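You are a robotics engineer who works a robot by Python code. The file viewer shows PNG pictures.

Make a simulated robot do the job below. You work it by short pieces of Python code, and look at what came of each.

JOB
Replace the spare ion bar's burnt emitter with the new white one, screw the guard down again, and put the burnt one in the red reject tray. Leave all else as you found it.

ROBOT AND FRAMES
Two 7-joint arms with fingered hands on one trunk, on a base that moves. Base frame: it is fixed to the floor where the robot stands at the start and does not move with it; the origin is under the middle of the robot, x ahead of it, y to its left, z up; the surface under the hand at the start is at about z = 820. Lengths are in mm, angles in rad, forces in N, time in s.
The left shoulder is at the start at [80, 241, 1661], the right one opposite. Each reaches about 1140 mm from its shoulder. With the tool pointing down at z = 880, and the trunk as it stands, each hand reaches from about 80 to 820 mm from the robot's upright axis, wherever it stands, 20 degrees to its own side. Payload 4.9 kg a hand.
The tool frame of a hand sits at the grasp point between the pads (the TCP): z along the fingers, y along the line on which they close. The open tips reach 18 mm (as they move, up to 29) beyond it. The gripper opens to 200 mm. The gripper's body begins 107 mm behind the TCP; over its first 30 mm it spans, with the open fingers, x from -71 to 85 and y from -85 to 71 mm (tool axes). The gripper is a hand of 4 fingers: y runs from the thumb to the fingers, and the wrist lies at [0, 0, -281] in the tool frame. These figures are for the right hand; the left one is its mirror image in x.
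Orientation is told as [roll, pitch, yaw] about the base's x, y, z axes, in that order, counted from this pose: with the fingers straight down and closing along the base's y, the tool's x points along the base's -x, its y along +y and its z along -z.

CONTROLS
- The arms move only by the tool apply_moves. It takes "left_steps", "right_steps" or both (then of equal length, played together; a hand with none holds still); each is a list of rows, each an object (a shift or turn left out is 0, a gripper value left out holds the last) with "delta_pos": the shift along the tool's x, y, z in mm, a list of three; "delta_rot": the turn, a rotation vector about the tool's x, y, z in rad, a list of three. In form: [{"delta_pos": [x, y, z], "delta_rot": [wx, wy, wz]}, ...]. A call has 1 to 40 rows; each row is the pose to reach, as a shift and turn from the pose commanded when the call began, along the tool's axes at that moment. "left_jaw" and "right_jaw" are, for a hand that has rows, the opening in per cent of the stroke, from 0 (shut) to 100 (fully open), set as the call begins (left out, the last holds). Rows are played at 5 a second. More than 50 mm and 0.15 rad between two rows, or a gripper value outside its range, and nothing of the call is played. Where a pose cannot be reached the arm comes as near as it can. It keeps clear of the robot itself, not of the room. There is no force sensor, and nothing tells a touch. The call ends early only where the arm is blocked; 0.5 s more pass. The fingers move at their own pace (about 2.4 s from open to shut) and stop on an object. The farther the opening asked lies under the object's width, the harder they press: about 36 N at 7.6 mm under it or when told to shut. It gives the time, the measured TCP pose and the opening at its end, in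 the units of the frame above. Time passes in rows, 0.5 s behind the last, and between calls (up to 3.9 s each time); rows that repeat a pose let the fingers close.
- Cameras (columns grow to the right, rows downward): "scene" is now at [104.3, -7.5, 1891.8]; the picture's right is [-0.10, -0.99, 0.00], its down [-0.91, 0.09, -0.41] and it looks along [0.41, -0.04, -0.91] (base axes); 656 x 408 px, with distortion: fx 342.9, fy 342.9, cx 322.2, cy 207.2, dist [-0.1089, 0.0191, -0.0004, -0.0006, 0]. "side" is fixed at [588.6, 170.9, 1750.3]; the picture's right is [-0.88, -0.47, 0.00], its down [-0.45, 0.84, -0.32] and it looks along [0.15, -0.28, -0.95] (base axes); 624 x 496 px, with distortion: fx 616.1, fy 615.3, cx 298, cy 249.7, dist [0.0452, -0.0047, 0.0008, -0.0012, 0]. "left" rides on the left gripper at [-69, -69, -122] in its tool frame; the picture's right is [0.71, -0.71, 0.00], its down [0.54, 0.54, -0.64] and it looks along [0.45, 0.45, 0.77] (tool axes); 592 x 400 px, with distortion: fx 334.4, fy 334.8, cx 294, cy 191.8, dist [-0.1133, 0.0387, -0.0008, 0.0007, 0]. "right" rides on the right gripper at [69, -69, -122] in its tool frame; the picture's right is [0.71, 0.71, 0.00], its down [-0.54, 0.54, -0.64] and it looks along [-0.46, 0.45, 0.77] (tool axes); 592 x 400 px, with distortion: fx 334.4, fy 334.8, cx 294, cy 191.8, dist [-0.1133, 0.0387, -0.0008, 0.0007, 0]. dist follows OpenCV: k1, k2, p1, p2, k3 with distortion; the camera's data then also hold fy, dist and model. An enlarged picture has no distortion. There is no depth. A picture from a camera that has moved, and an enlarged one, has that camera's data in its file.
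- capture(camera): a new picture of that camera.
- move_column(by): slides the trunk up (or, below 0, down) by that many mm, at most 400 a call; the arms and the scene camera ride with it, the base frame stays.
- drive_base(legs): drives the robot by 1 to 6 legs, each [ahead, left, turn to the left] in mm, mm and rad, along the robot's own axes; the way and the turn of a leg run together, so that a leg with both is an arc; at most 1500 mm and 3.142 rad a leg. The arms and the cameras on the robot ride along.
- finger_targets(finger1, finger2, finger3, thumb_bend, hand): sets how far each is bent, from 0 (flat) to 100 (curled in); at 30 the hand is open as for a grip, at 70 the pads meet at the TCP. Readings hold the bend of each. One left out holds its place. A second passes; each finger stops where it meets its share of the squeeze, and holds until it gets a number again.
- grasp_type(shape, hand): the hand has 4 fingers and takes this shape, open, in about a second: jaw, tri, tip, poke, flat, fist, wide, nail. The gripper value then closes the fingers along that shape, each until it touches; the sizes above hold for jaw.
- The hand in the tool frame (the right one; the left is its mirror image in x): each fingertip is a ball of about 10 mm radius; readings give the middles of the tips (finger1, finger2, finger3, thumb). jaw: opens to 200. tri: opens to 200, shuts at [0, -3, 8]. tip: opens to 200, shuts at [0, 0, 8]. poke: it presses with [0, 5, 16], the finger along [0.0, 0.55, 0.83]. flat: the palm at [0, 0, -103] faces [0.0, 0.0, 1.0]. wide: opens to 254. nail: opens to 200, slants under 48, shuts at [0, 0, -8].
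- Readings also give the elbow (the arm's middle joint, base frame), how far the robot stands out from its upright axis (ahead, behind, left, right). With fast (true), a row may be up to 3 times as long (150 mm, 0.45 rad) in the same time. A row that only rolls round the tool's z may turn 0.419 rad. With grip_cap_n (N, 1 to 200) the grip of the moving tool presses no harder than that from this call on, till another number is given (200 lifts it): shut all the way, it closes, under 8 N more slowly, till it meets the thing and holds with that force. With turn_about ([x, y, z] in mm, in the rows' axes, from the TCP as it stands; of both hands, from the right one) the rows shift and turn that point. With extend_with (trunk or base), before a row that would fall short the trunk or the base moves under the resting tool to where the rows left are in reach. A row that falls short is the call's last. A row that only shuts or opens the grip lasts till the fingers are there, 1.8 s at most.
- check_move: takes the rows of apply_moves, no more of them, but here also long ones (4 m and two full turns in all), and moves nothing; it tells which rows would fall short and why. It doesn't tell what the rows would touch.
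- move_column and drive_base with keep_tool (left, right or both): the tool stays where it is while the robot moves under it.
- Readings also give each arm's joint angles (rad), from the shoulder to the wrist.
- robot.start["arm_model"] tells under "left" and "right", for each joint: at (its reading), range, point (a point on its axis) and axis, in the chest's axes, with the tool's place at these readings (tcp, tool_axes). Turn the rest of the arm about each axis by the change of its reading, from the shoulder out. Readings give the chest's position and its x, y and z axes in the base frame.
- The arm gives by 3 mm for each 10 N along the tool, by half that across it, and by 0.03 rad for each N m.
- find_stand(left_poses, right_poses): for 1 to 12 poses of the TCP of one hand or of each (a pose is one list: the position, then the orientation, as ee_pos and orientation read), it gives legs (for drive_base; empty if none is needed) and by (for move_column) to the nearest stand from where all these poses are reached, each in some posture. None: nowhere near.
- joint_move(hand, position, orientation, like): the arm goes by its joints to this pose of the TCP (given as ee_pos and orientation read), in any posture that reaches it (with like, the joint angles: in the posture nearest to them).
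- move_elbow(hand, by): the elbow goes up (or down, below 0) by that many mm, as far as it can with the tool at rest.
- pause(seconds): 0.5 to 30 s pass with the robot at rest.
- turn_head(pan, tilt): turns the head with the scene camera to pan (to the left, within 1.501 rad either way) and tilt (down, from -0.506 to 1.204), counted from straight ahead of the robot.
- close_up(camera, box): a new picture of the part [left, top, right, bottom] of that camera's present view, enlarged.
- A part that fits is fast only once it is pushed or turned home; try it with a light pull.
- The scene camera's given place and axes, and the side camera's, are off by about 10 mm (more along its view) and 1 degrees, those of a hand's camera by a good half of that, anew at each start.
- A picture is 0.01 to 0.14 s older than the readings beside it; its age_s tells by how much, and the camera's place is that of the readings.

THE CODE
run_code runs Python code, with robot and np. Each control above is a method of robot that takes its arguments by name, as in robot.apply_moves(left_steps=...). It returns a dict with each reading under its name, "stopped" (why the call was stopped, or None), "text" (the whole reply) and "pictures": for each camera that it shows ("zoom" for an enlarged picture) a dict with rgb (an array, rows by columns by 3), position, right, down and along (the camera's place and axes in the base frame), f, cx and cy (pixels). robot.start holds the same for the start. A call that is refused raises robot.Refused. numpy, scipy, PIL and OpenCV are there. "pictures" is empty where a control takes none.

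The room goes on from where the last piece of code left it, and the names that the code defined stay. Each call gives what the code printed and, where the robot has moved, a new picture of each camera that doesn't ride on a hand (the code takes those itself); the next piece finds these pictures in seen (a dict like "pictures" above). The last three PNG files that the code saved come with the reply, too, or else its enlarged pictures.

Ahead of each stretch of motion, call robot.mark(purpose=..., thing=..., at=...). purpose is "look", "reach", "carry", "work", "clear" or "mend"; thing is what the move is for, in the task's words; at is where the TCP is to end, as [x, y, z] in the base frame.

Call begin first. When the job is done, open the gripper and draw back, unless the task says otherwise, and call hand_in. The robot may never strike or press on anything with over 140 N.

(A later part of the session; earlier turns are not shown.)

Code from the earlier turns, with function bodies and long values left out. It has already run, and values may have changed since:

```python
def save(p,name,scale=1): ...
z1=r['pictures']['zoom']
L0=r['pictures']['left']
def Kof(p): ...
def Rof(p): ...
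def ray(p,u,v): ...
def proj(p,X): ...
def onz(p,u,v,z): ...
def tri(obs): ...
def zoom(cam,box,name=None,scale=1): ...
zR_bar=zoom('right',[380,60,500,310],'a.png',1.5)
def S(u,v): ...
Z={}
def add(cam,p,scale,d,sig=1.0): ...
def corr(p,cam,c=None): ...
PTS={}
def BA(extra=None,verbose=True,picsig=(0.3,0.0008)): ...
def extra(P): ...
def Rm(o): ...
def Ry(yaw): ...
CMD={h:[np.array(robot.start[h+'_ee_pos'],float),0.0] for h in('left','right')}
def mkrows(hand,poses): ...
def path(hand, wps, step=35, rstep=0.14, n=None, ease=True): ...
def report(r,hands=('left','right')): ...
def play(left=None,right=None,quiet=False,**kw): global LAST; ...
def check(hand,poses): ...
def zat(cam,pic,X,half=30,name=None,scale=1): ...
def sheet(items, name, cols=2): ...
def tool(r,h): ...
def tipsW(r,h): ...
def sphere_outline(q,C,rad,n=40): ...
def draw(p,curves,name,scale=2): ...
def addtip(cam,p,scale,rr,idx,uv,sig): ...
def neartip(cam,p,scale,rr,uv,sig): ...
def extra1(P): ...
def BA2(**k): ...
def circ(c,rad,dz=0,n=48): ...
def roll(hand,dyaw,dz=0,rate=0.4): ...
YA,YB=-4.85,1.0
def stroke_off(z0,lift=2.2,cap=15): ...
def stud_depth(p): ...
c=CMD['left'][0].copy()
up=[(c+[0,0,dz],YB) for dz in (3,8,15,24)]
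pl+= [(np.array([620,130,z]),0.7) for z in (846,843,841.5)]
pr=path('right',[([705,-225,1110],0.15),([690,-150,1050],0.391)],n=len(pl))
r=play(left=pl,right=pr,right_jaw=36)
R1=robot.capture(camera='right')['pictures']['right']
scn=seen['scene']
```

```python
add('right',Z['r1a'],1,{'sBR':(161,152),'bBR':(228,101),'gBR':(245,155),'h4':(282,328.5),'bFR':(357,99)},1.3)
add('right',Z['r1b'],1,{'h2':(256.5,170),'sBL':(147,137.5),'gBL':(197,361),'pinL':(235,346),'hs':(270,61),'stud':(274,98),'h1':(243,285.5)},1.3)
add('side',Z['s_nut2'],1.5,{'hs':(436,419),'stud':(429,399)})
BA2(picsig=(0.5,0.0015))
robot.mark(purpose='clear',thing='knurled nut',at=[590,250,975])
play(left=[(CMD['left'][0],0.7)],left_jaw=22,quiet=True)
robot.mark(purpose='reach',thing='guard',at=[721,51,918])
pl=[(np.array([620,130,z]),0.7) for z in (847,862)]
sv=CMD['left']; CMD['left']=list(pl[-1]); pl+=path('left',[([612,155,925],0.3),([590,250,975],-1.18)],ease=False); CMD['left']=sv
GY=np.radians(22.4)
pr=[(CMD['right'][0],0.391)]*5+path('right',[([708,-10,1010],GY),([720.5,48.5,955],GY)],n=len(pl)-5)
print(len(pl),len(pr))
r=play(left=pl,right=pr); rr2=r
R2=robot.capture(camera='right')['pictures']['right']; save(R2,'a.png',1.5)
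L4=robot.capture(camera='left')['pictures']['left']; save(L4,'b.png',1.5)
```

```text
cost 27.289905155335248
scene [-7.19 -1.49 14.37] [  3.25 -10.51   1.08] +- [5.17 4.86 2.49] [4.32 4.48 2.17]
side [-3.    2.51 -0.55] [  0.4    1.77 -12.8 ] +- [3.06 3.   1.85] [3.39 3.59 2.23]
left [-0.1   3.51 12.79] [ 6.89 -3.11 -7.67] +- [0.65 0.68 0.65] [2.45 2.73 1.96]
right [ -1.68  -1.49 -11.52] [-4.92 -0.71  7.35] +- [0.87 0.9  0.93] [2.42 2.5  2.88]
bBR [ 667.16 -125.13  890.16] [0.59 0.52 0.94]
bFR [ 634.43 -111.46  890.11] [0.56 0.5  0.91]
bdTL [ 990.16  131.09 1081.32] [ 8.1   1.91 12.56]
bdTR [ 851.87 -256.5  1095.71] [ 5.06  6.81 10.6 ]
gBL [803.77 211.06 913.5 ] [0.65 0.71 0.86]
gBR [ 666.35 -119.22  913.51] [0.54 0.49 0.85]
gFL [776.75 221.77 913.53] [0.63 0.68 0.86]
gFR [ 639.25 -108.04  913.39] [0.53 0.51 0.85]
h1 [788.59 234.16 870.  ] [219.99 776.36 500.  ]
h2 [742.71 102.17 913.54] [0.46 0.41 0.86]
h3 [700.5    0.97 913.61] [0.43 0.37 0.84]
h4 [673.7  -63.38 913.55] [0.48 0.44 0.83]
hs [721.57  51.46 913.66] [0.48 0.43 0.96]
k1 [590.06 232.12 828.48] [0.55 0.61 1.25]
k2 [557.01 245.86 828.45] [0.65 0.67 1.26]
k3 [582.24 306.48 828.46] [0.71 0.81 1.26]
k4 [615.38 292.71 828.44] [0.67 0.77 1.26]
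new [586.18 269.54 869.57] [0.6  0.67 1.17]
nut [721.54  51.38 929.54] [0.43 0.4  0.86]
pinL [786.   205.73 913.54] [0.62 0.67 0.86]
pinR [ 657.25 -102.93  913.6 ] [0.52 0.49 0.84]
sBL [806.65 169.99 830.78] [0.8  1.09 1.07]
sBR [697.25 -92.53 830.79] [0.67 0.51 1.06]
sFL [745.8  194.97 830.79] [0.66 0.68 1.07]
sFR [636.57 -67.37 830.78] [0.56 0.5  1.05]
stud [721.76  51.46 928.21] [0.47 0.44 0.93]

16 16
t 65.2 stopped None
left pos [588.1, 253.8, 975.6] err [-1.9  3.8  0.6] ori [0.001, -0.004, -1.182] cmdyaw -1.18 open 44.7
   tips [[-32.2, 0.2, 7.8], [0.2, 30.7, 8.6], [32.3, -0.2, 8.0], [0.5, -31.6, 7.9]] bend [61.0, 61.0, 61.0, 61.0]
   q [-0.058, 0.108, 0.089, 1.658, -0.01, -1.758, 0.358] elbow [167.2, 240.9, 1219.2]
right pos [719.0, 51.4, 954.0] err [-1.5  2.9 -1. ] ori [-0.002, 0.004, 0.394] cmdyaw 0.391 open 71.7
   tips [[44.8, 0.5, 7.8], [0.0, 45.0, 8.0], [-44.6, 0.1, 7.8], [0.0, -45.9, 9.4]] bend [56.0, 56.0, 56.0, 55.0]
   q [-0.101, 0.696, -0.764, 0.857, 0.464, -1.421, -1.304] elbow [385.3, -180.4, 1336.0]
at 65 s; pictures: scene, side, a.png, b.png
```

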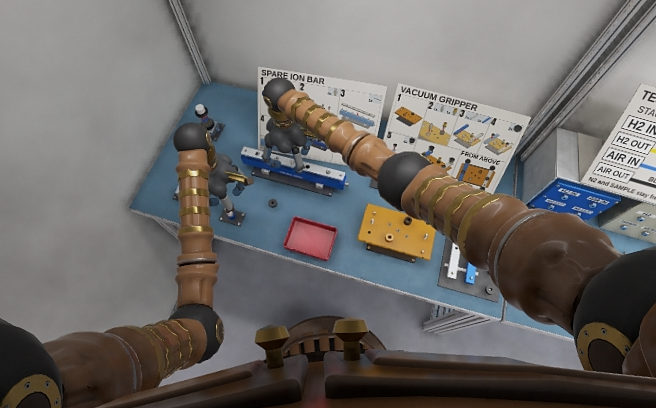

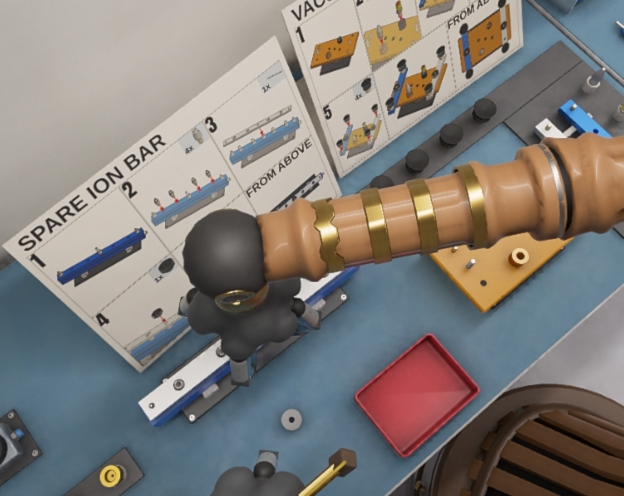

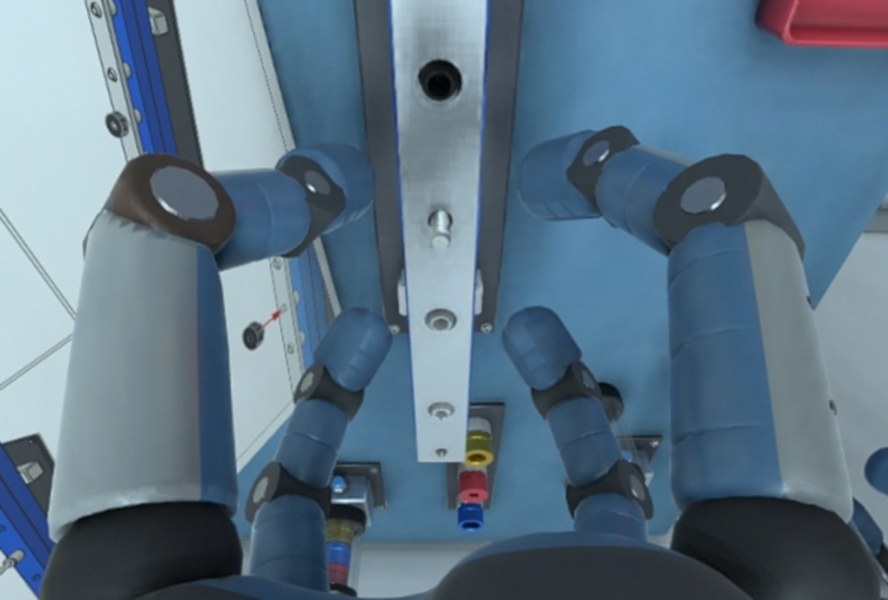

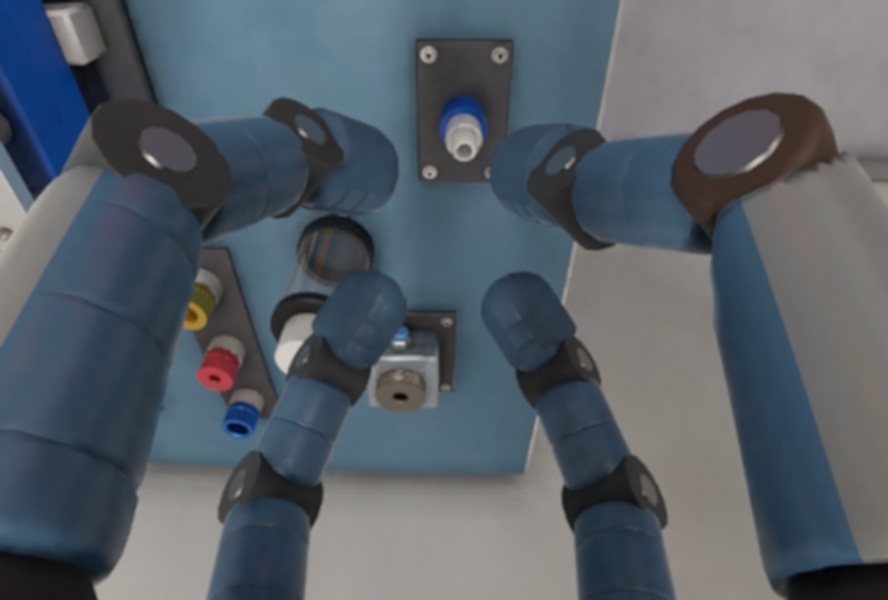

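```python
Z['r2a']=zoom('right',[200,35,385,180]); Z['r2b']=zoom('right',[210,200,380,315]); Z['l4a']=zoom('left',[230,20,390,128])
sheet([(Z['r2a'],'right',['h3','hs','stud'])],'a.png',1); sheet([(Z['r2b'],'right',['h2','sBL','sFL','gBL','gFL','pinL'])],'b.png',1); sheet([(Z['l4a'],'left',['k1','k2','k4','new'])],'c.png',1)
```

```text
h3 295.8 55.0
hs 297.2 309.0
stud 296.7 346.4
h2 290.2 44.9
sBL 184.6 65.4
sFL 395.3 63.1
gBL 240.0 370.1
gFL 344.9 368.4
pinL 291.6 346.3
k1 201.2 68.9
k2 373.4 69.7
k4 205.7 357.5
new 287.1 303.9
at 65 s; pictures: a.png, b.png, c.png
```

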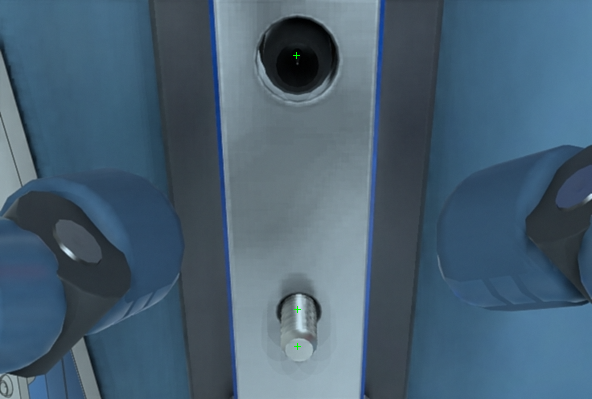

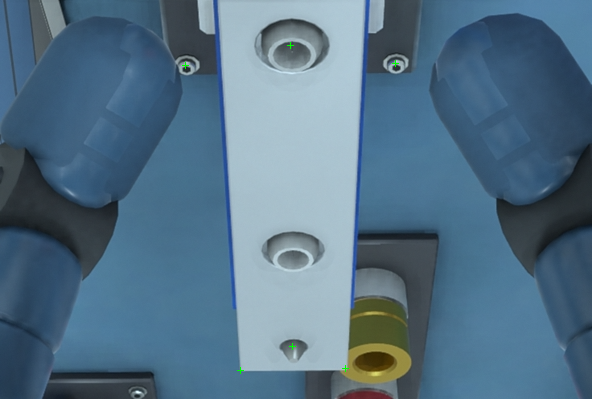

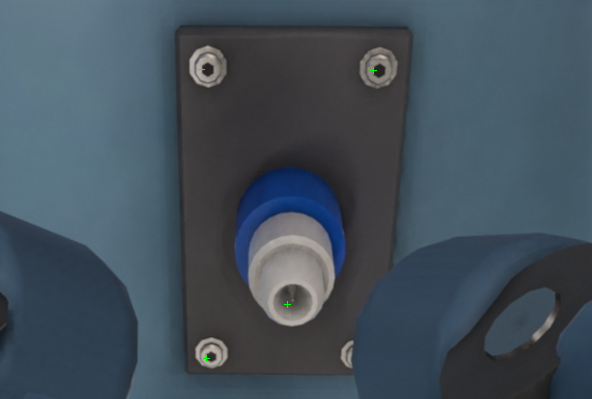

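```python
add('right',Z['r2a'],1,{'h3':(297.5,59.5),'hs':(299,311),'stud':(299,349)},1.3)
add('right',Z['r2b'],1,{'h2':(292,46),'sBL':(186.5,67),'sFL':(397,65),'gBL':(240,371),'pinL':(293.5,347),'h1':(293.5,249.5)},1.3)
add('left',Z['l4a'],1,{'k1':(208,69),'k2':(379,70),'k4':(211,357),'new':(293,302)},1.3)
PTS['h1']=np.array([769.5,166.5,913.5])
BA2(picsig=(0.5,0.0015))
q=corr(Z['r_R'],'right')
for dz in (4,5,6): print(dz,(proj(q,PTS['gBR']-[0,0,dz])[0]+.5)*1.5-.5)
r=play(right=path('right',[([723.1,48.5,935],GY),([723.1,48.5,919.0],GY)],step=9))
print(tipsW(r,'right'))
Z['r3a']=zoom('right',[170,60,420,260],'a.png',1.5)
```

```text
cost 30.46959212206113
scene [-6.17 -1.12 12.64] [  3.26 -11.2    0.25] +- [4.93 4.67 2.22] [4.14 4.28 1.9 ]
side [-2.62  2.19 -1.77] [  0.12   1.4  -13.36] +- [2.93 2.83 1.67] [3.21 3.44 1.89]
left [-0.18  3.48 12.75] [ 6.76 -3.47 -8.45] +- [0.59 0.64 0.63] [2.32 2.51 1.82]
right [ -1.8   -1.76 -12.11] [-4.95 -0.93  6.43] +- [0.66 0.75 0.79] [2.18 2.1  2.62]
bBR [ 667.11 -125.39  889.95] [0.57 0.49 0.89]
bFR [ 634.32 -111.72  889.89] [0.53 0.47 0.86]
bdTL [ 990.4   131.42 1081.55] [ 8.1   1.87 12.55]
bdTR [ 852.13 -256.81 1095.94] [ 5.05  6.81 10.61]
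gBL [803.83 211.4  913.3 ] [0.59 0.66 0.81]
gBR [ 666.29 -119.47  913.32] [0.52 0.46 0.8 ]
gFL [776.66 222.15 913.33] [0.57 0.63 0.82]
gFR [ 639.14 -108.3   913.2 ] [0.5  0.48 0.81]
h1 [768.56 164.75 914.49] [1.53 3.86 2.99]
h2 [742.63 102.26 913.32] [0.42 0.39 0.81]
h3 [700.45   0.95 913.43] [0.4  0.36 0.8 ]
h4 [673.61 -63.55 913.36] [0.46 0.42 0.79]
hs [721.48  51.49 913.43] [0.44 0.41 0.89]
k1 [589.77 232.56 827.55] [0.47 0.51 1.14]
k2 [556.7  246.33 827.53] [0.52 0.55 1.15]
k3 [581.92 307.09 827.54] [0.61 0.69 1.16]
k4 [615.15 293.3  827.52] [0.58 0.66 1.15]
new [585.86 269.97 868.73] [0.5  0.58 1.08]
nut [721.47  51.42 929.36] [0.41 0.39 0.82]
pinL [785.91 206.09 913.34] [0.56 0.62 0.81]
pinR [ 657.16 -103.17  913.41] [0.5  0.46 0.8 ]
sBL [806.66 170.33 830.49] [0.7  0.85 1.01]
sBR [697.24 -92.71 830.5 ] [0.64 0.48 1.  ]
sFL [745.65 195.33 830.52] [0.58 0.63 1.01]
sFR [636.41 -67.55 830.5 ] [0.54 0.47 0.99]
stud [721.64  51.53 928.13] [0.43 0.41 0.86]

4 [436.62 298.18]
5 [434.71 295.52]
6 [432.81 292.88]
t 66.8 stopped None
right pos [724.4, 49.9, 919.7] err [1.3 1.4 0.7] ori [-0.001, 0.002, 0.394] cmdyaw 0.391 open 71.7
   tips [[44.8, 0.5, 7.8], [0.0, 45.0, 8.0], [-44.6, 0.1, 7.8], [0.0, -45.9, 9.4]] bend [56.0, 56.0, 56.0, 55.0]
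   q [-0.166, 0.735, -0.745, 0.674, 0.49, -1.295, -1.342] elbow [395.0, -160.4, 1348.5]
[[682.83  33.15 911.99]
 [707.11  91.44 911.66]
 [765.53  67.1  911.81]
 [742.01   7.5  910.35]]
at 67 s; pictures: scene, side, a.png
```

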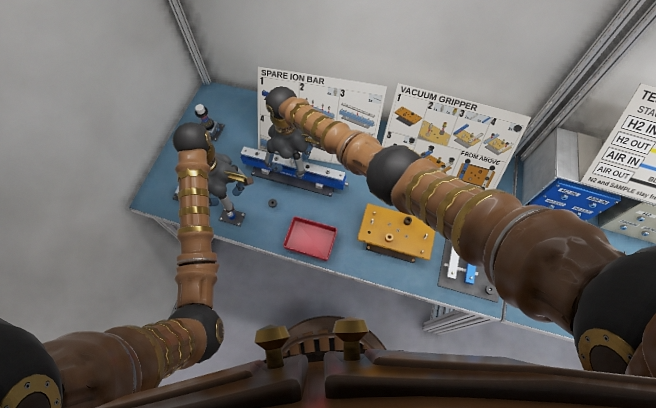

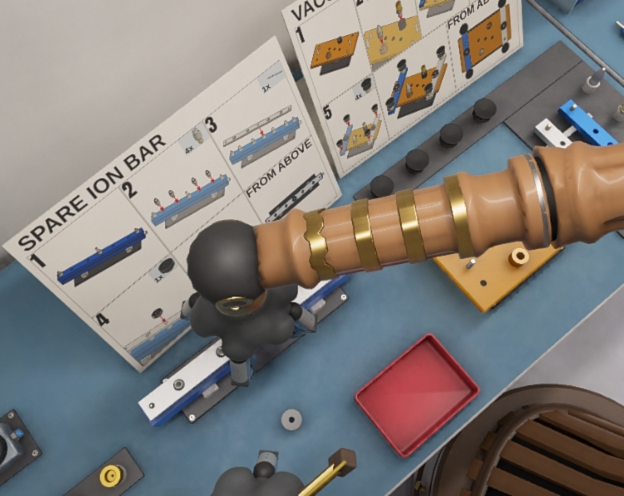

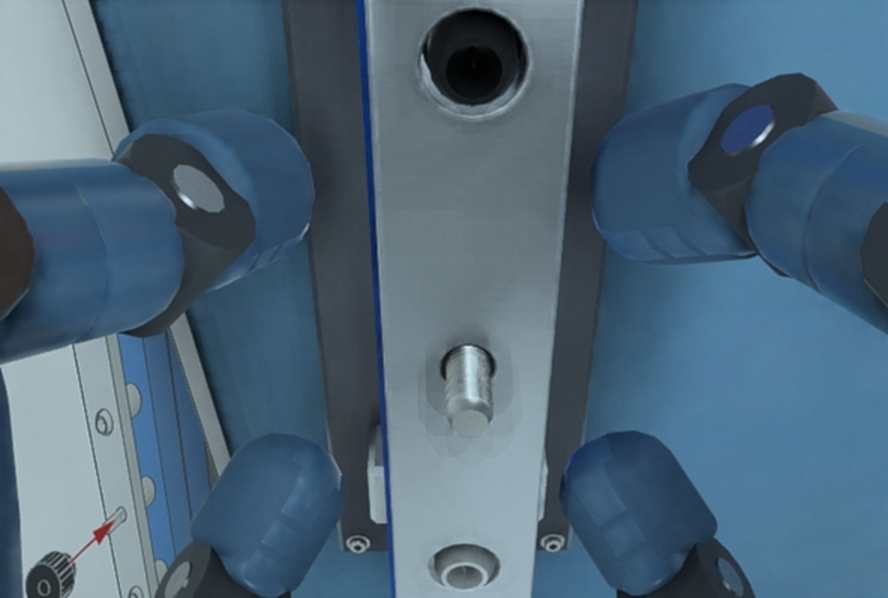

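```python
r=play(right=[(np.array([720.4,49.6,916.8]),GY)]*2)
e=np.array(r['right_ee_pos'])-[721.5,51.5,917.5]; print('left over',e)
if np.abs(e).max()<1.8:
    r=play(right=[(CMD['right'][0],GY)],right_jaw=0,grip_cap_n=16)
    print(tipsW(r,'right'))
GGRIP=r; GCMD=CMD['right'][0].copy()
R3=robot.capture(camera='right')['pictures']['right']
Z['r3b']=zoom('right',[170,60,420,260],'a.png',1.5)
Z['r3c']=zoom('right',[215,230,385,345],'b.png',1.5)
```

```text
t 68.0 stopped None
right pos [721.8, 49.7, 916.3] err [ 1.4  0.1 -0.5] ori [-0.002, 0.002, 0.394] cmdyaw 0.391 open 71.7
   tips [[44.8, 0.5, 7.8], [0.0, 45.0, 8.0], [-44.6, 0.1, 7.8], [0.0, -45.9, 9.4]] bend [56.0, 56.0, 56.0, 55.0]
   q [-0.162, 0.728, -0.747, 0.684, 0.487, -1.297, -1.339] elbow [393.3, -162.0, 1345.9]
left over [ 0.3 -1.8 -1.2]
t 70.3 stopped None
right pos [720.8, 49.6, 917.8] err [0.4 0.  1. ] ori [-0.003, 0.005, 0.395] cmdyaw 0.391 open 44.9
   tips [[27.8, 2.4, 6.1], [3.2, 27.3, 6.6], [-27.3, -3.0, 5.7], [0.0, -29.6, 6.8]] bend [63.0, 63.0, 64.0, 61.0]
   q [-0.159, 0.724, -0.749, 0.695, 0.483, -1.302, -1.339] elbow [391.2, -160.2, 1345.3]
[[694.2   41.09 911.83]
 [707.32  73.54 911.13]
 [747.13  57.31 911.97]
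 [732.17  22.25 911.09]]
at 70 s; pictures: scene, side, a.png, b.png
```

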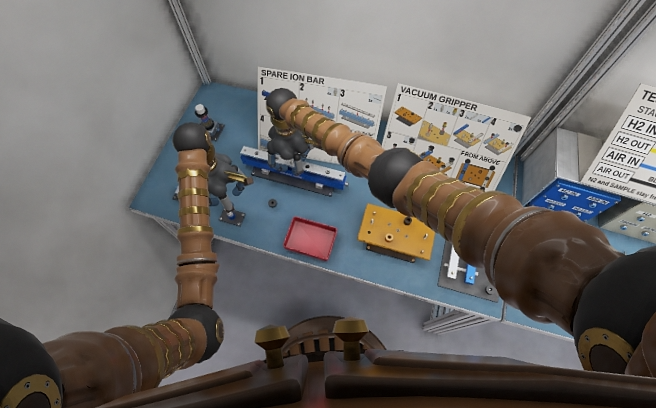

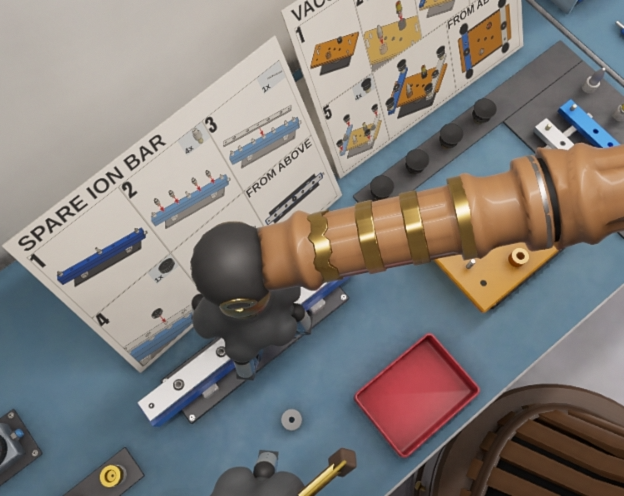

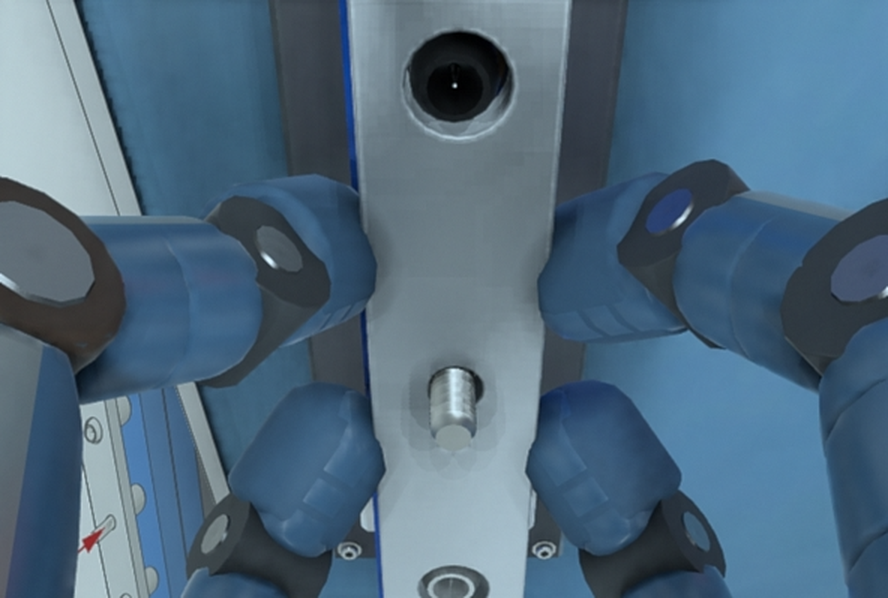

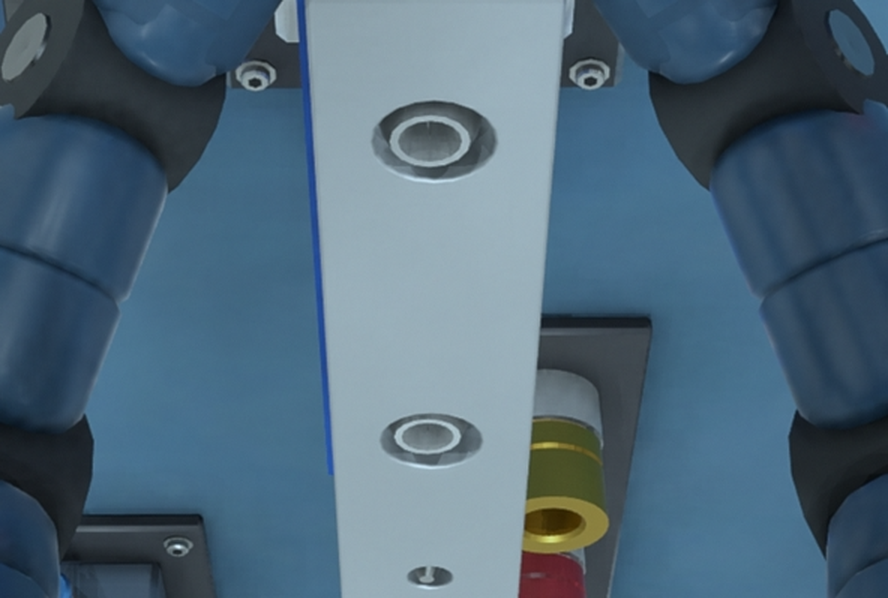

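```python
robot.mark(purpose='carry',thing='guard, lifted off and held aside',at=[575,-315,985])
c=CMD['right'][0].copy()
r=play(right=[(c+[0,0,dz],GY) for dz in (2,5,9,14,20,27,34)])
rr4=r
R4=robot.capture(camera='right')['pictures']['right']
Z['r4b']=zoom('right',[170,60,420,260],'a.png',1.5)
Z['r4c']=zoom('right',[200,230,400,365],'b.png',1.5)
Z['c_g4']=zoom('scene',[230,125,360,205],'c.png',1.5)
```

```text
t 72.9 stopped None
right pos [721.3, 51.3, 950.0] err [ 0.9  1.7 -0.8] ori [-0.003, 0.004, 0.393] cmdyaw 0.391 open 44.9
   tips [[27.8, 2.4, 6.1], [3.2, 27.3, 6.6], [-28.2, -1.6, 7.0], [0.0, -29.6, 6.8]] bend [63.0, 63.0, 63.0, 61.0]
   q [-0.113, 0.703, -0.754, 0.829, 0.463, -1.401, -1.312] elbow [386.8, -177.5, 1342.0]
at 73 s; pictures: scene, side, a.png, b.png, c.png
```

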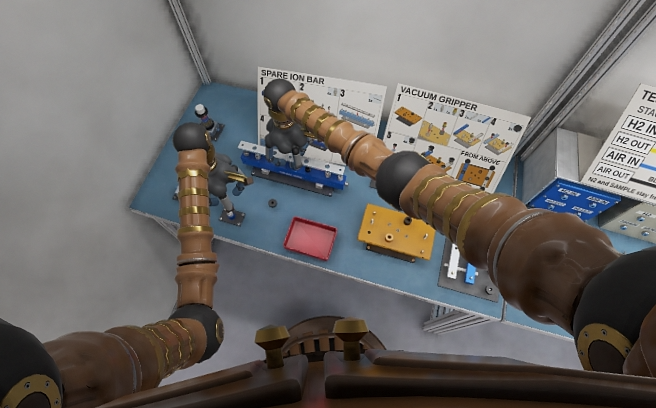

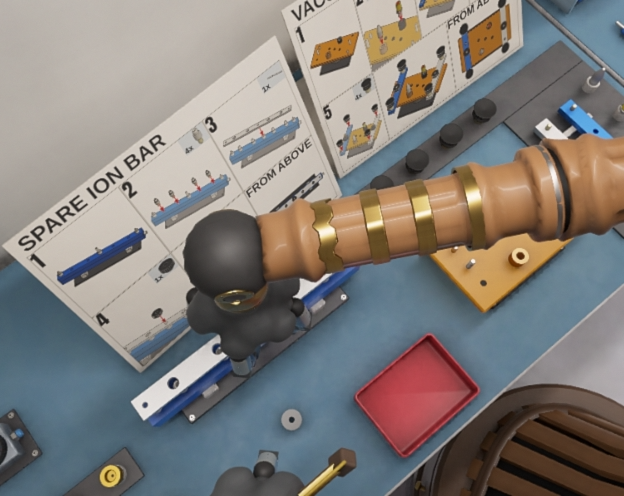

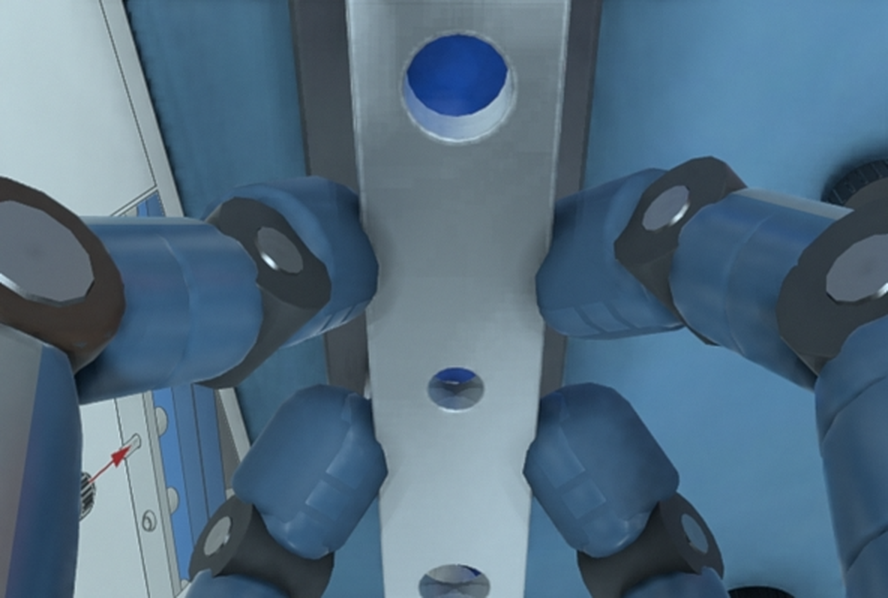

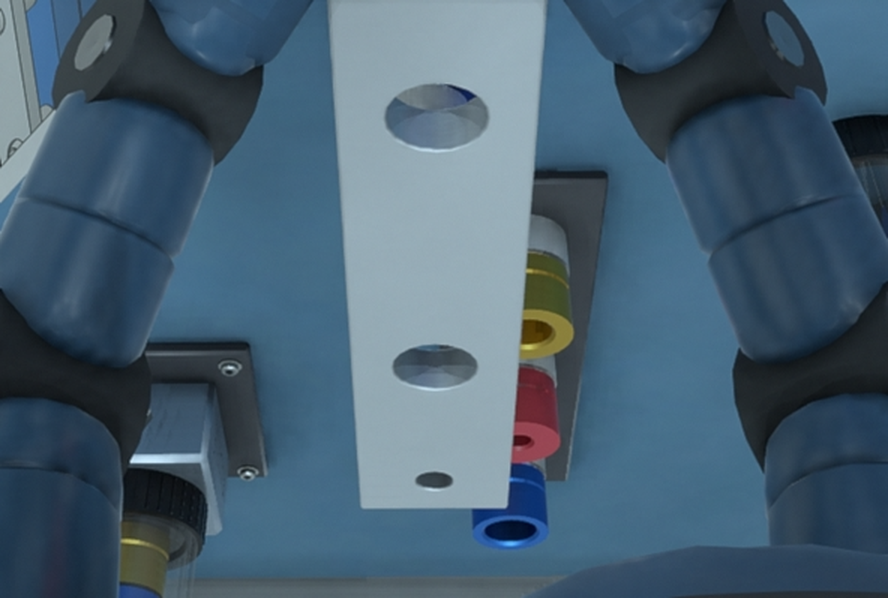

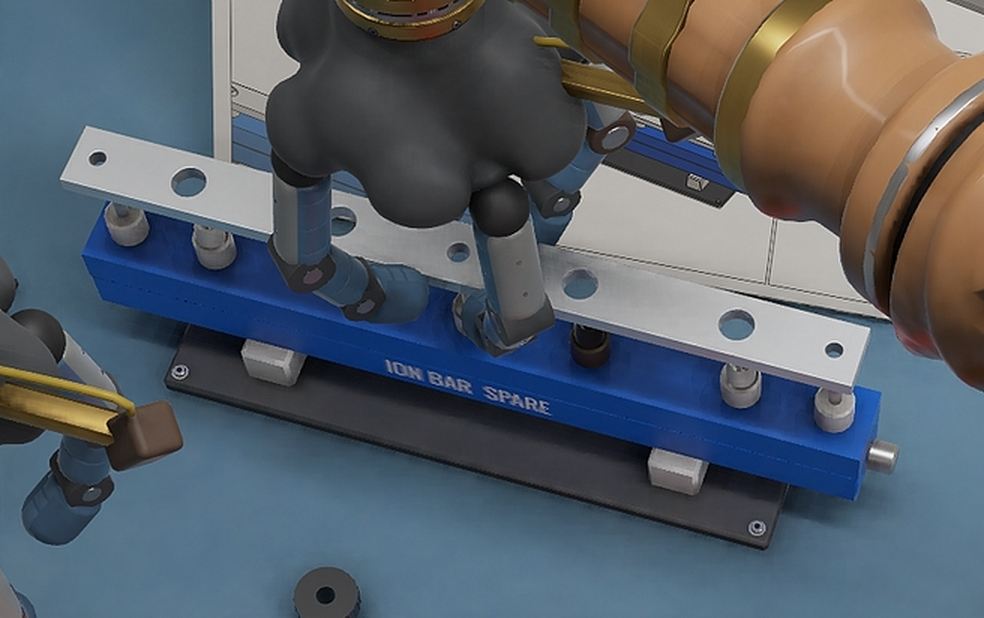

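```python
pr=path('right',[([700,0,975],GY),([575,-315,985],GY)],step=30)
EY=np.radians(22.4-180)
pl=[tuple(CMD['left'])]*5+path('left',[([665,75,975],-2.3),([702.5,0,950],EY)],step=28)
print(len(pr),len(pl))
r=play(left=pl,right=pr,left_jaw=19); rl5=r
L5=robot.capture(camera='left')['pictures']['left']; save(L5,'a.png',1.5)
Z['l5a']=zat('left',L5,PTS['h3']-[0,0,10],36,'b.png',1.5)
Z['r5b']=zoom('right',[170,60,420,260],'c.png',1.5)
```

```text
14 17
t 77.7 stopped None
left pos [701.7, -0.8, 948.8] err [-0.8 -0.8 -1.2] ori [0.001, -0.001, -2.752] cmdyaw -2.751 open 37.8
   tips [[-28.5, -0.1, 8.0], [0.3, 28.6, 7.8], [29.5, -0.4, 8.2], [0.1, -28.0, 8.2]] bend [62.0, 63.0, 63.0, 62.0]
   q [-0.239, 0.508, -0.234, 1.033, 0.113, -1.525, -0.74] elbow [323.5, 170.5, 1287.3]
right pos [576.3, -315.9, 985.1] err [ 1.3 -0.9  0.1] ori [-0.001, 0.004, 0.393] cmdyaw 0.391 open 45.3
   tips [[27.8, 2.4, 6.1], [1.1, 28.7, 6.2], [-28.2, -1.6, 7.0], [0.0, -29.6, 6.8]] bend [63.0, 63.0, 63.0, 61.0]
   q [0.827, 0.127, -0.752, 1.689, 0.087, -1.782, -2.025] elbow [161.2, -284.4, 1220.3]
at 78 s; pictures: scene, side, a.png, b.png, c.png
```

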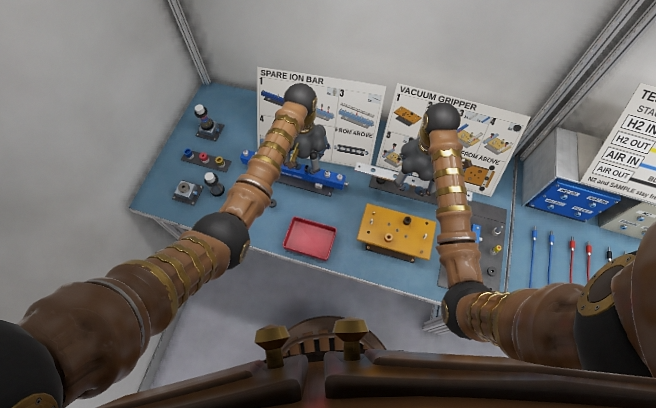

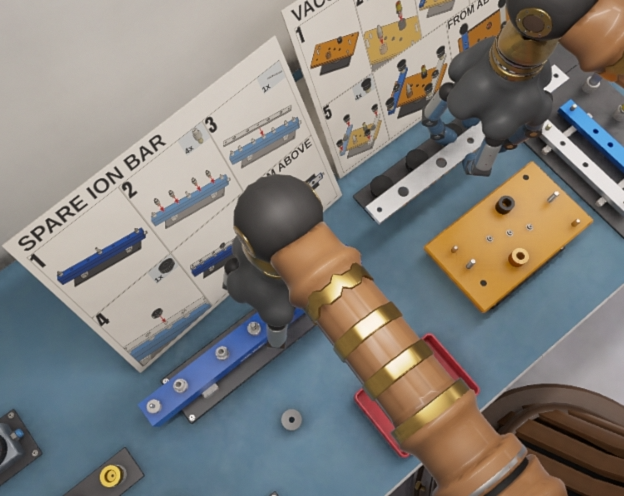

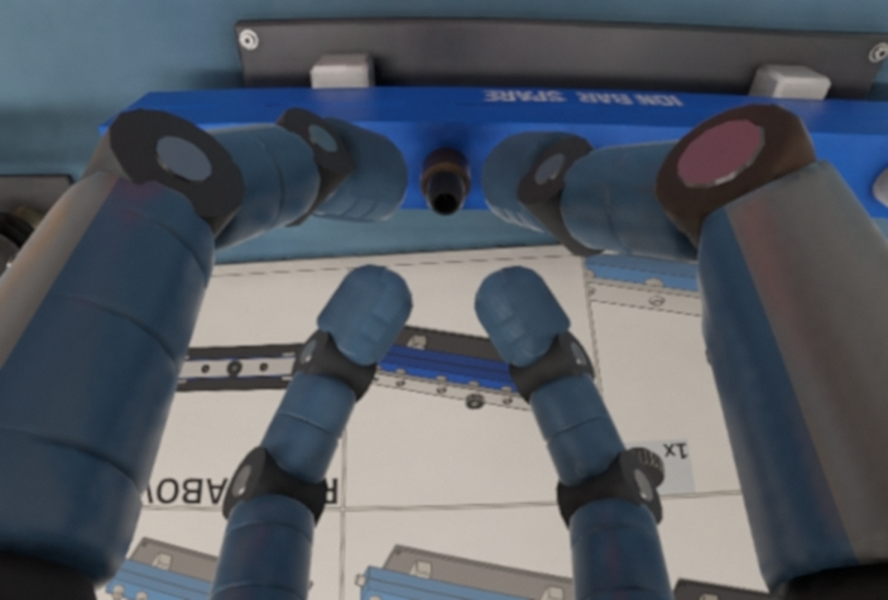

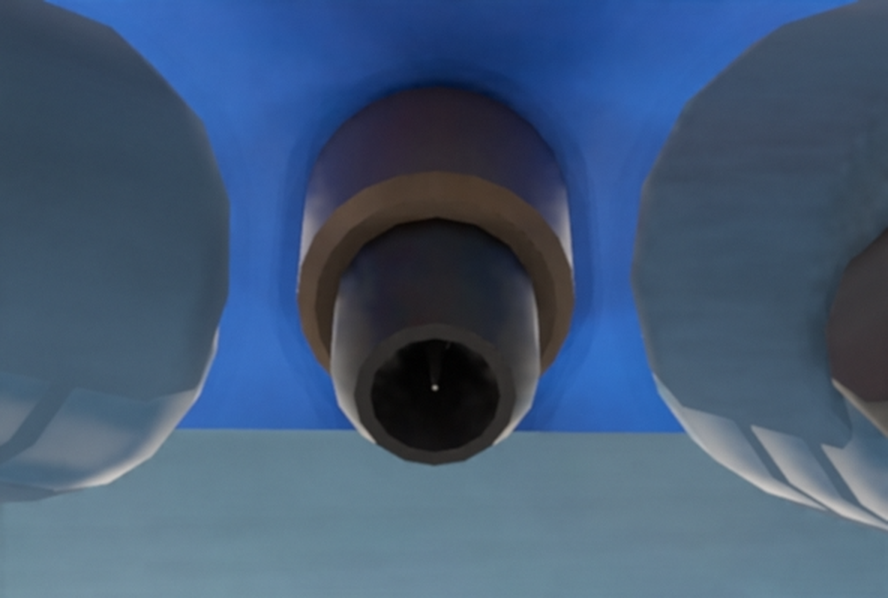

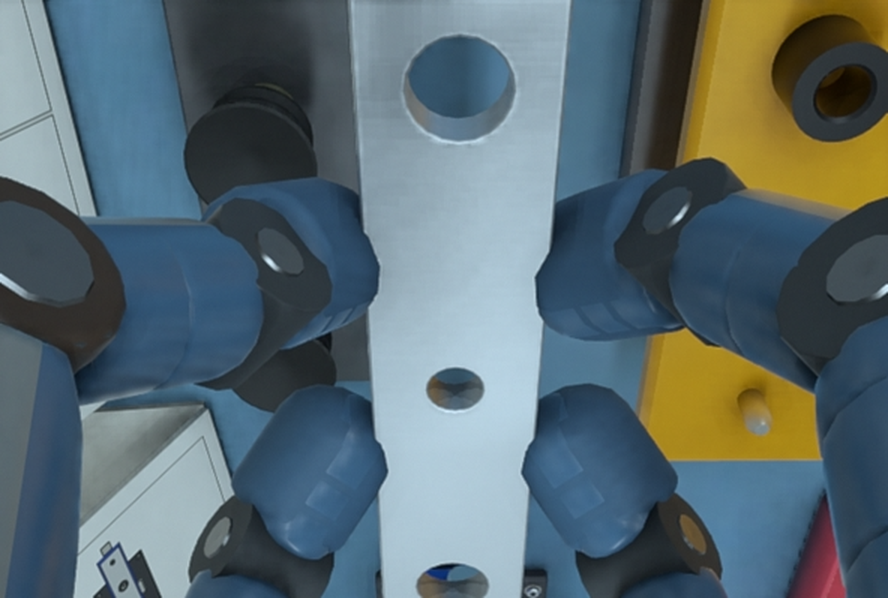

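```python
def axis_pt(q,u,v,xy):
    # height and lateral offset where the ray passes a vertical axis
    r_=ray(q,u,v); o=np.array(q['position']); t=((np.array(xy)-o[:2])@r_[:2])/(r_[:2]@r_[:2]); return o+t*r_
q=corr(Z['l5a'],'left'); EX=PTS['h3'][:2]
top=axis_pt(q,*S(435,394),EX); print('top',top)
d=np.linalg.norm(top-q['position']); print('f',q['f'])
cs=[]
for r_,z in((5.05,top[2]),(6.6,top[2]-2.5),(6.6,top[2]-11.5),(9,top[2]-11.5),(9,890)):
    cs.append((proj(q,circ([top[0],top[1],z],r_)),(0,255,0)))
draw(Z['l5a'],cs,'a.png')
for n_ in('l1c','l4a'):
    q=corr(Z[n_],'left'); t=PTS['new']
    draw(Z[n_],[(proj(q,circ([t[0],t[1],z],r_)),(0,255,0)) for r_,z in((5.05,t[2]),(6.6,t[2]-2.5),(6.6,t[2]-11.5),(9,t[2]-11.5),(9,t[2]-25),(12,t[2]-25),(12,t[2]-43))],'b.png' if n_=='l1c' else 'c.png')
```

```text
top [700.18   0.3  914.55]
f 1821.1
at 78 s; pictures: a.png, b.png, c.png
```

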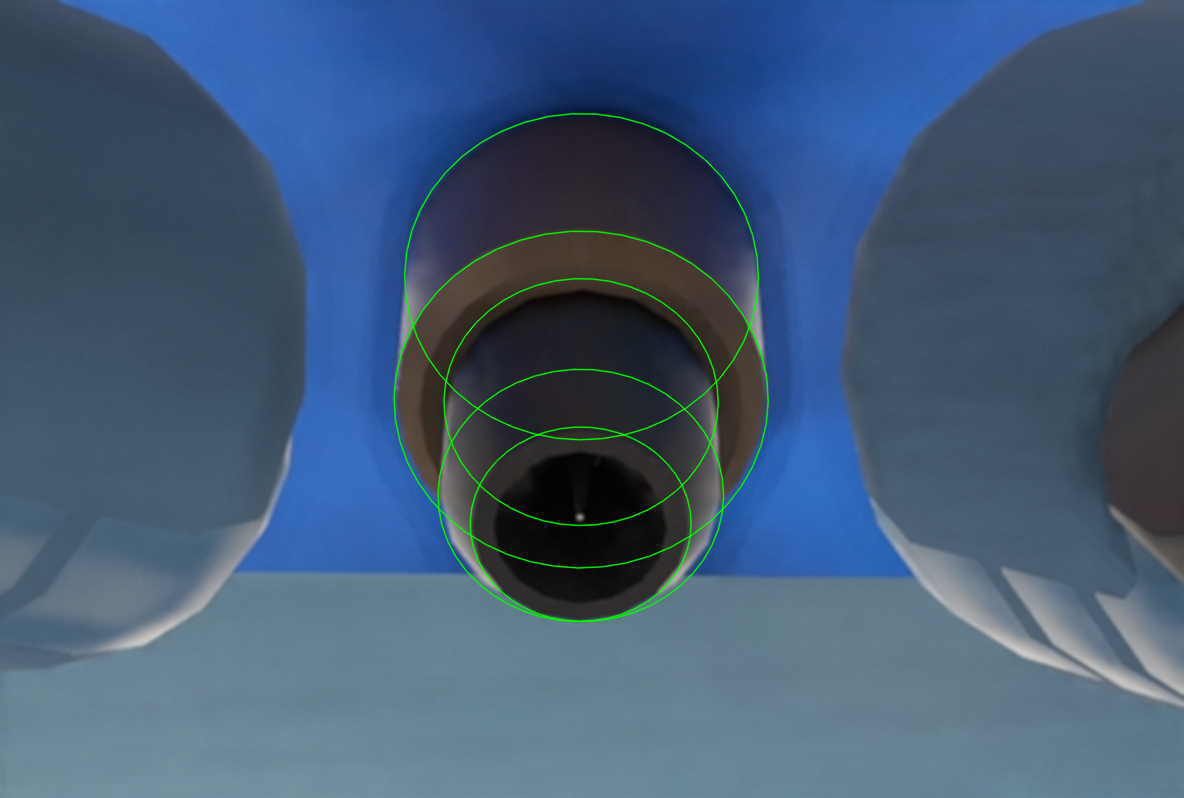

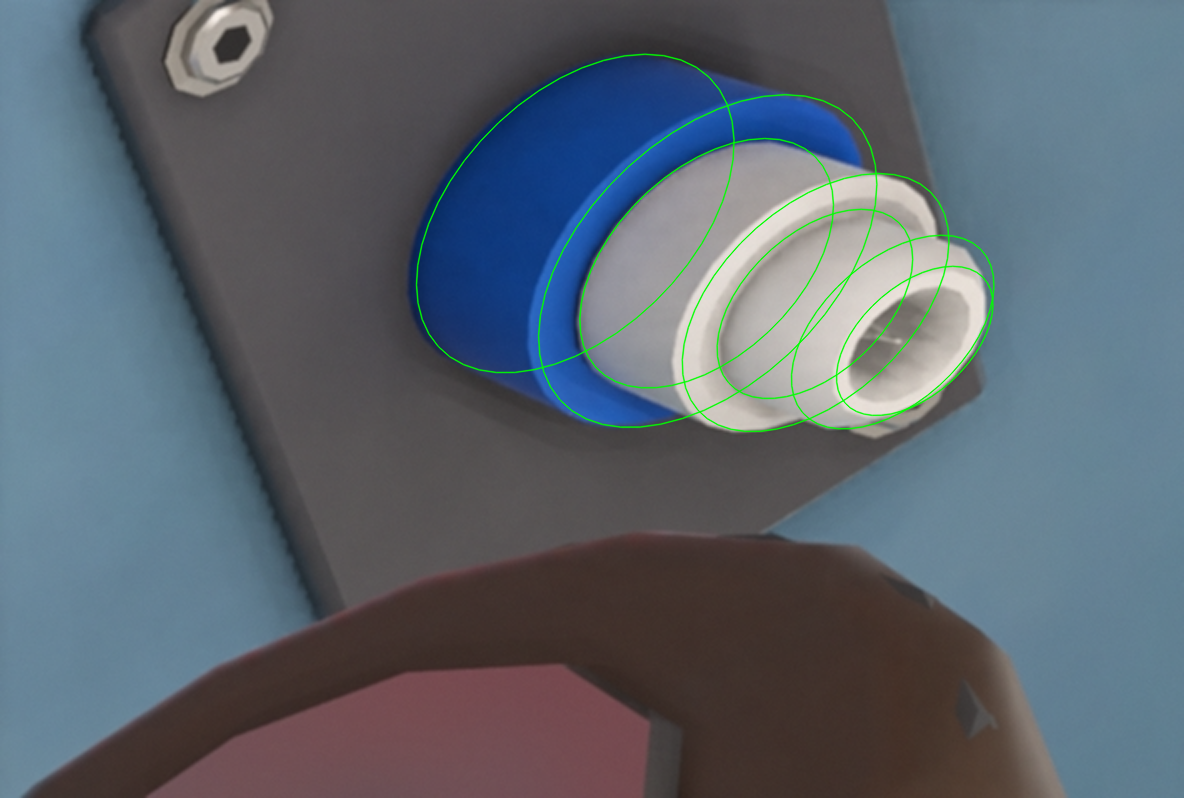

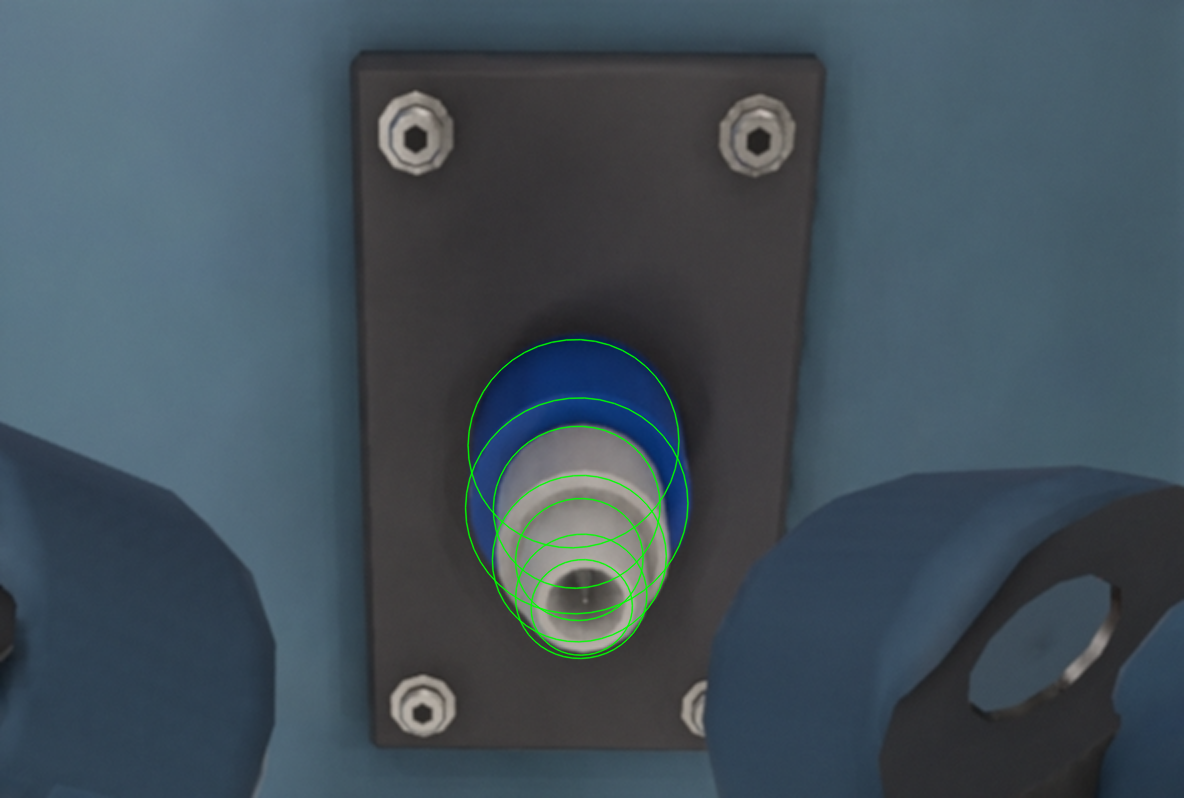

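```python
robot.mark(purpose='reach',thing='burnt emitter',at=[700.3,0.7,910])
r=play(left=path('left',[([701.6,0.9,925],EY),([701.6,0.9,910.3],EY)],step=10))
print(tipsW(r,'left'))
BOXE=[215,95,385,240]
Z['l6a']=zoom('left',BOXE); q=corr(Z['l6a'],'left')
def emit_curves(q,x,y,ztop,col=(0,255,0)): return [(proj(q,circ([x,y,z],r_)),col) for r_,z in((5.0,ztop),(9,ztop-11.5),(9,ztop-24.5))]
draw(Z['l6a'],emit_curves(q,700.3,0.6,914.5),'a.png')
```

```text
t 79.9 stopped None
left pos [699.1, 3.1, 910.4] err [-2.5  2.2  0.1] ori [0.001, -0.001, -2.752] cmdyaw -2.751 open 37.8
   tips [[-28.5, -0.1, 8.0], [0.3, 28.6, 7.8], [29.5, -0.4, 8.2], [0.1, -28.0, 8.2]] bend [62.0, 63.0, 63.0, 62.0]
   q [-0.246, 0.52, -0.236, 0.918, 0.117, -1.426, -0.747] elbow [324.8, 169.9, 1294.1]
[[672.69  -7.64 902.43]
 [710.24 -23.25 902.63]
 [726.23  14.66 902.17]
 [688.55  29.03 902.17]]
at 80 s; pictures: scene, side, a.png
```

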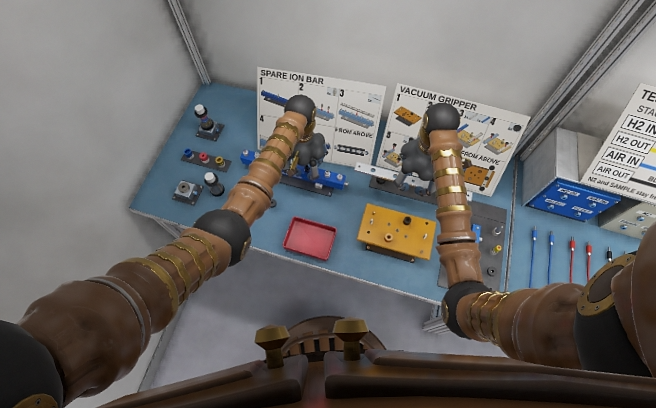

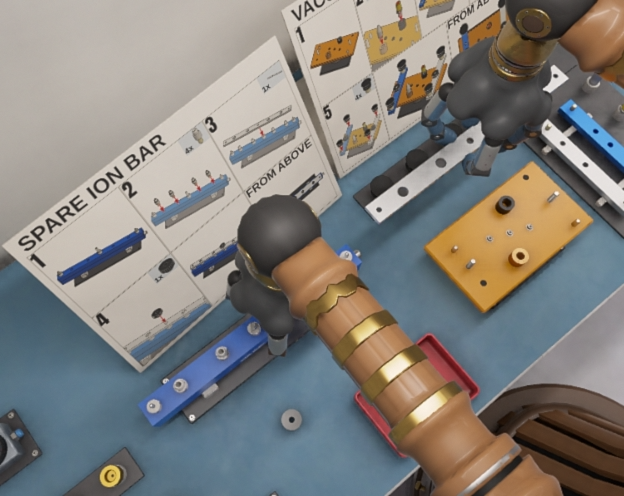

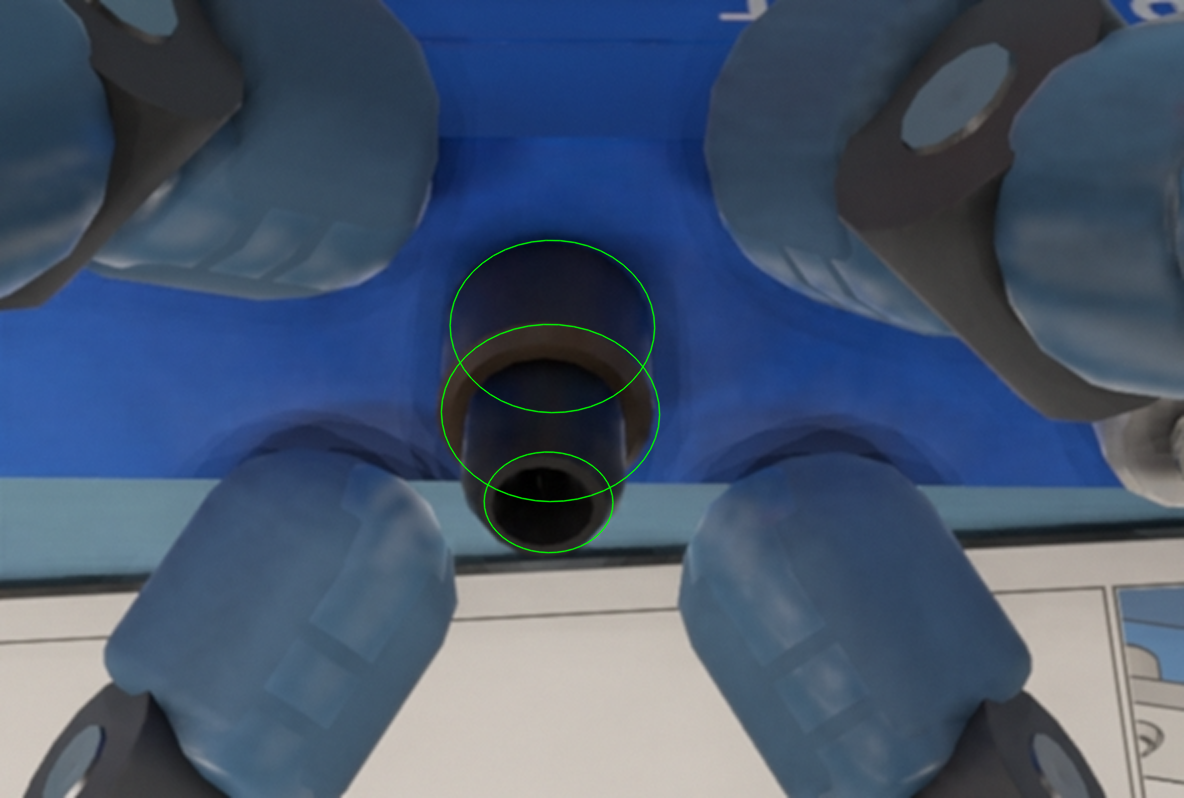

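```python
EC=np.array([702.6,-1.6,909.9])
r=play(left=[(EC,EY)]*2,quiet=True); print(r['left_ee_pos'])
r=play(left=[(EC,EY)],left_jaw=0,grip_cap_n=25); print(tipsW(r,'left').mean(0))
Z['l7a']=zoom('left',BOXE); q=corr(Z['l7a'],'left'); draw(Z['l7a'],emit_curves(q,700.2,0.3,914.5),'a.png')
robot.mark(purpose='work',thing='pull the burnt emitter from its socket',at=[700.3,0.7,940])
r=play(left=[(EC+[0,0,dz],EY) for dz in(1.5,3,4.5)]); print(tipsW(r,'left').mean(0))
Z['l7b']=zoom('left',BOXE); q=corr(Z['l7b'],'left'); draw(Z['l7b'],emit_curves(q,700.2,0.3,914.5),'b.png')
```

```text
[700.9, -1.0, 910.1]
t 82.5 stopped None
left pos [700.8, -0.9, 909.9] err [-1.8  0.7  0. ] ori [0.001, -0.001, -2.752] cmdyaw -2.751 open 12.6
   tips [[-14.9, -0.1, 7.6], [-0.1, 15.3, 7.8], [15.0, 0.0, 8.4], [0.9, -16.1, 7.8]] bend [68.0, 68.0, 68.0, 67.0]
   q [-0.253, 0.529, -0.236, 0.904, 0.119, -1.419, -0.742] elbow [330.0, 165.4, 1295.6]
[700.92  -0.62 902.  ]
t 83.6 stopped None
left pos [700.0, -0.4, 914.1] err [-2.6  1.2 -0.3] ori [0.001, -0.001, -2.752] cmdyaw -2.751 open 12.5
   tips [[-14.9, -0.1, 7.6], [-0.1, 15.3, 7.8], [15.0, 0.0, 8.4], [0.9, -16.1, 7.8]] bend [68.0, 68.0, 68.0, 67.0]
   q [-0.251, 0.525, -0.236, 0.92, 0.119, -1.431, -0.742] elbow [330.1, 168.5, 1295.2]
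[700.12  -0.12 906.2 ]
at 84 s; pictures: scene, side, a.png, b.png
```

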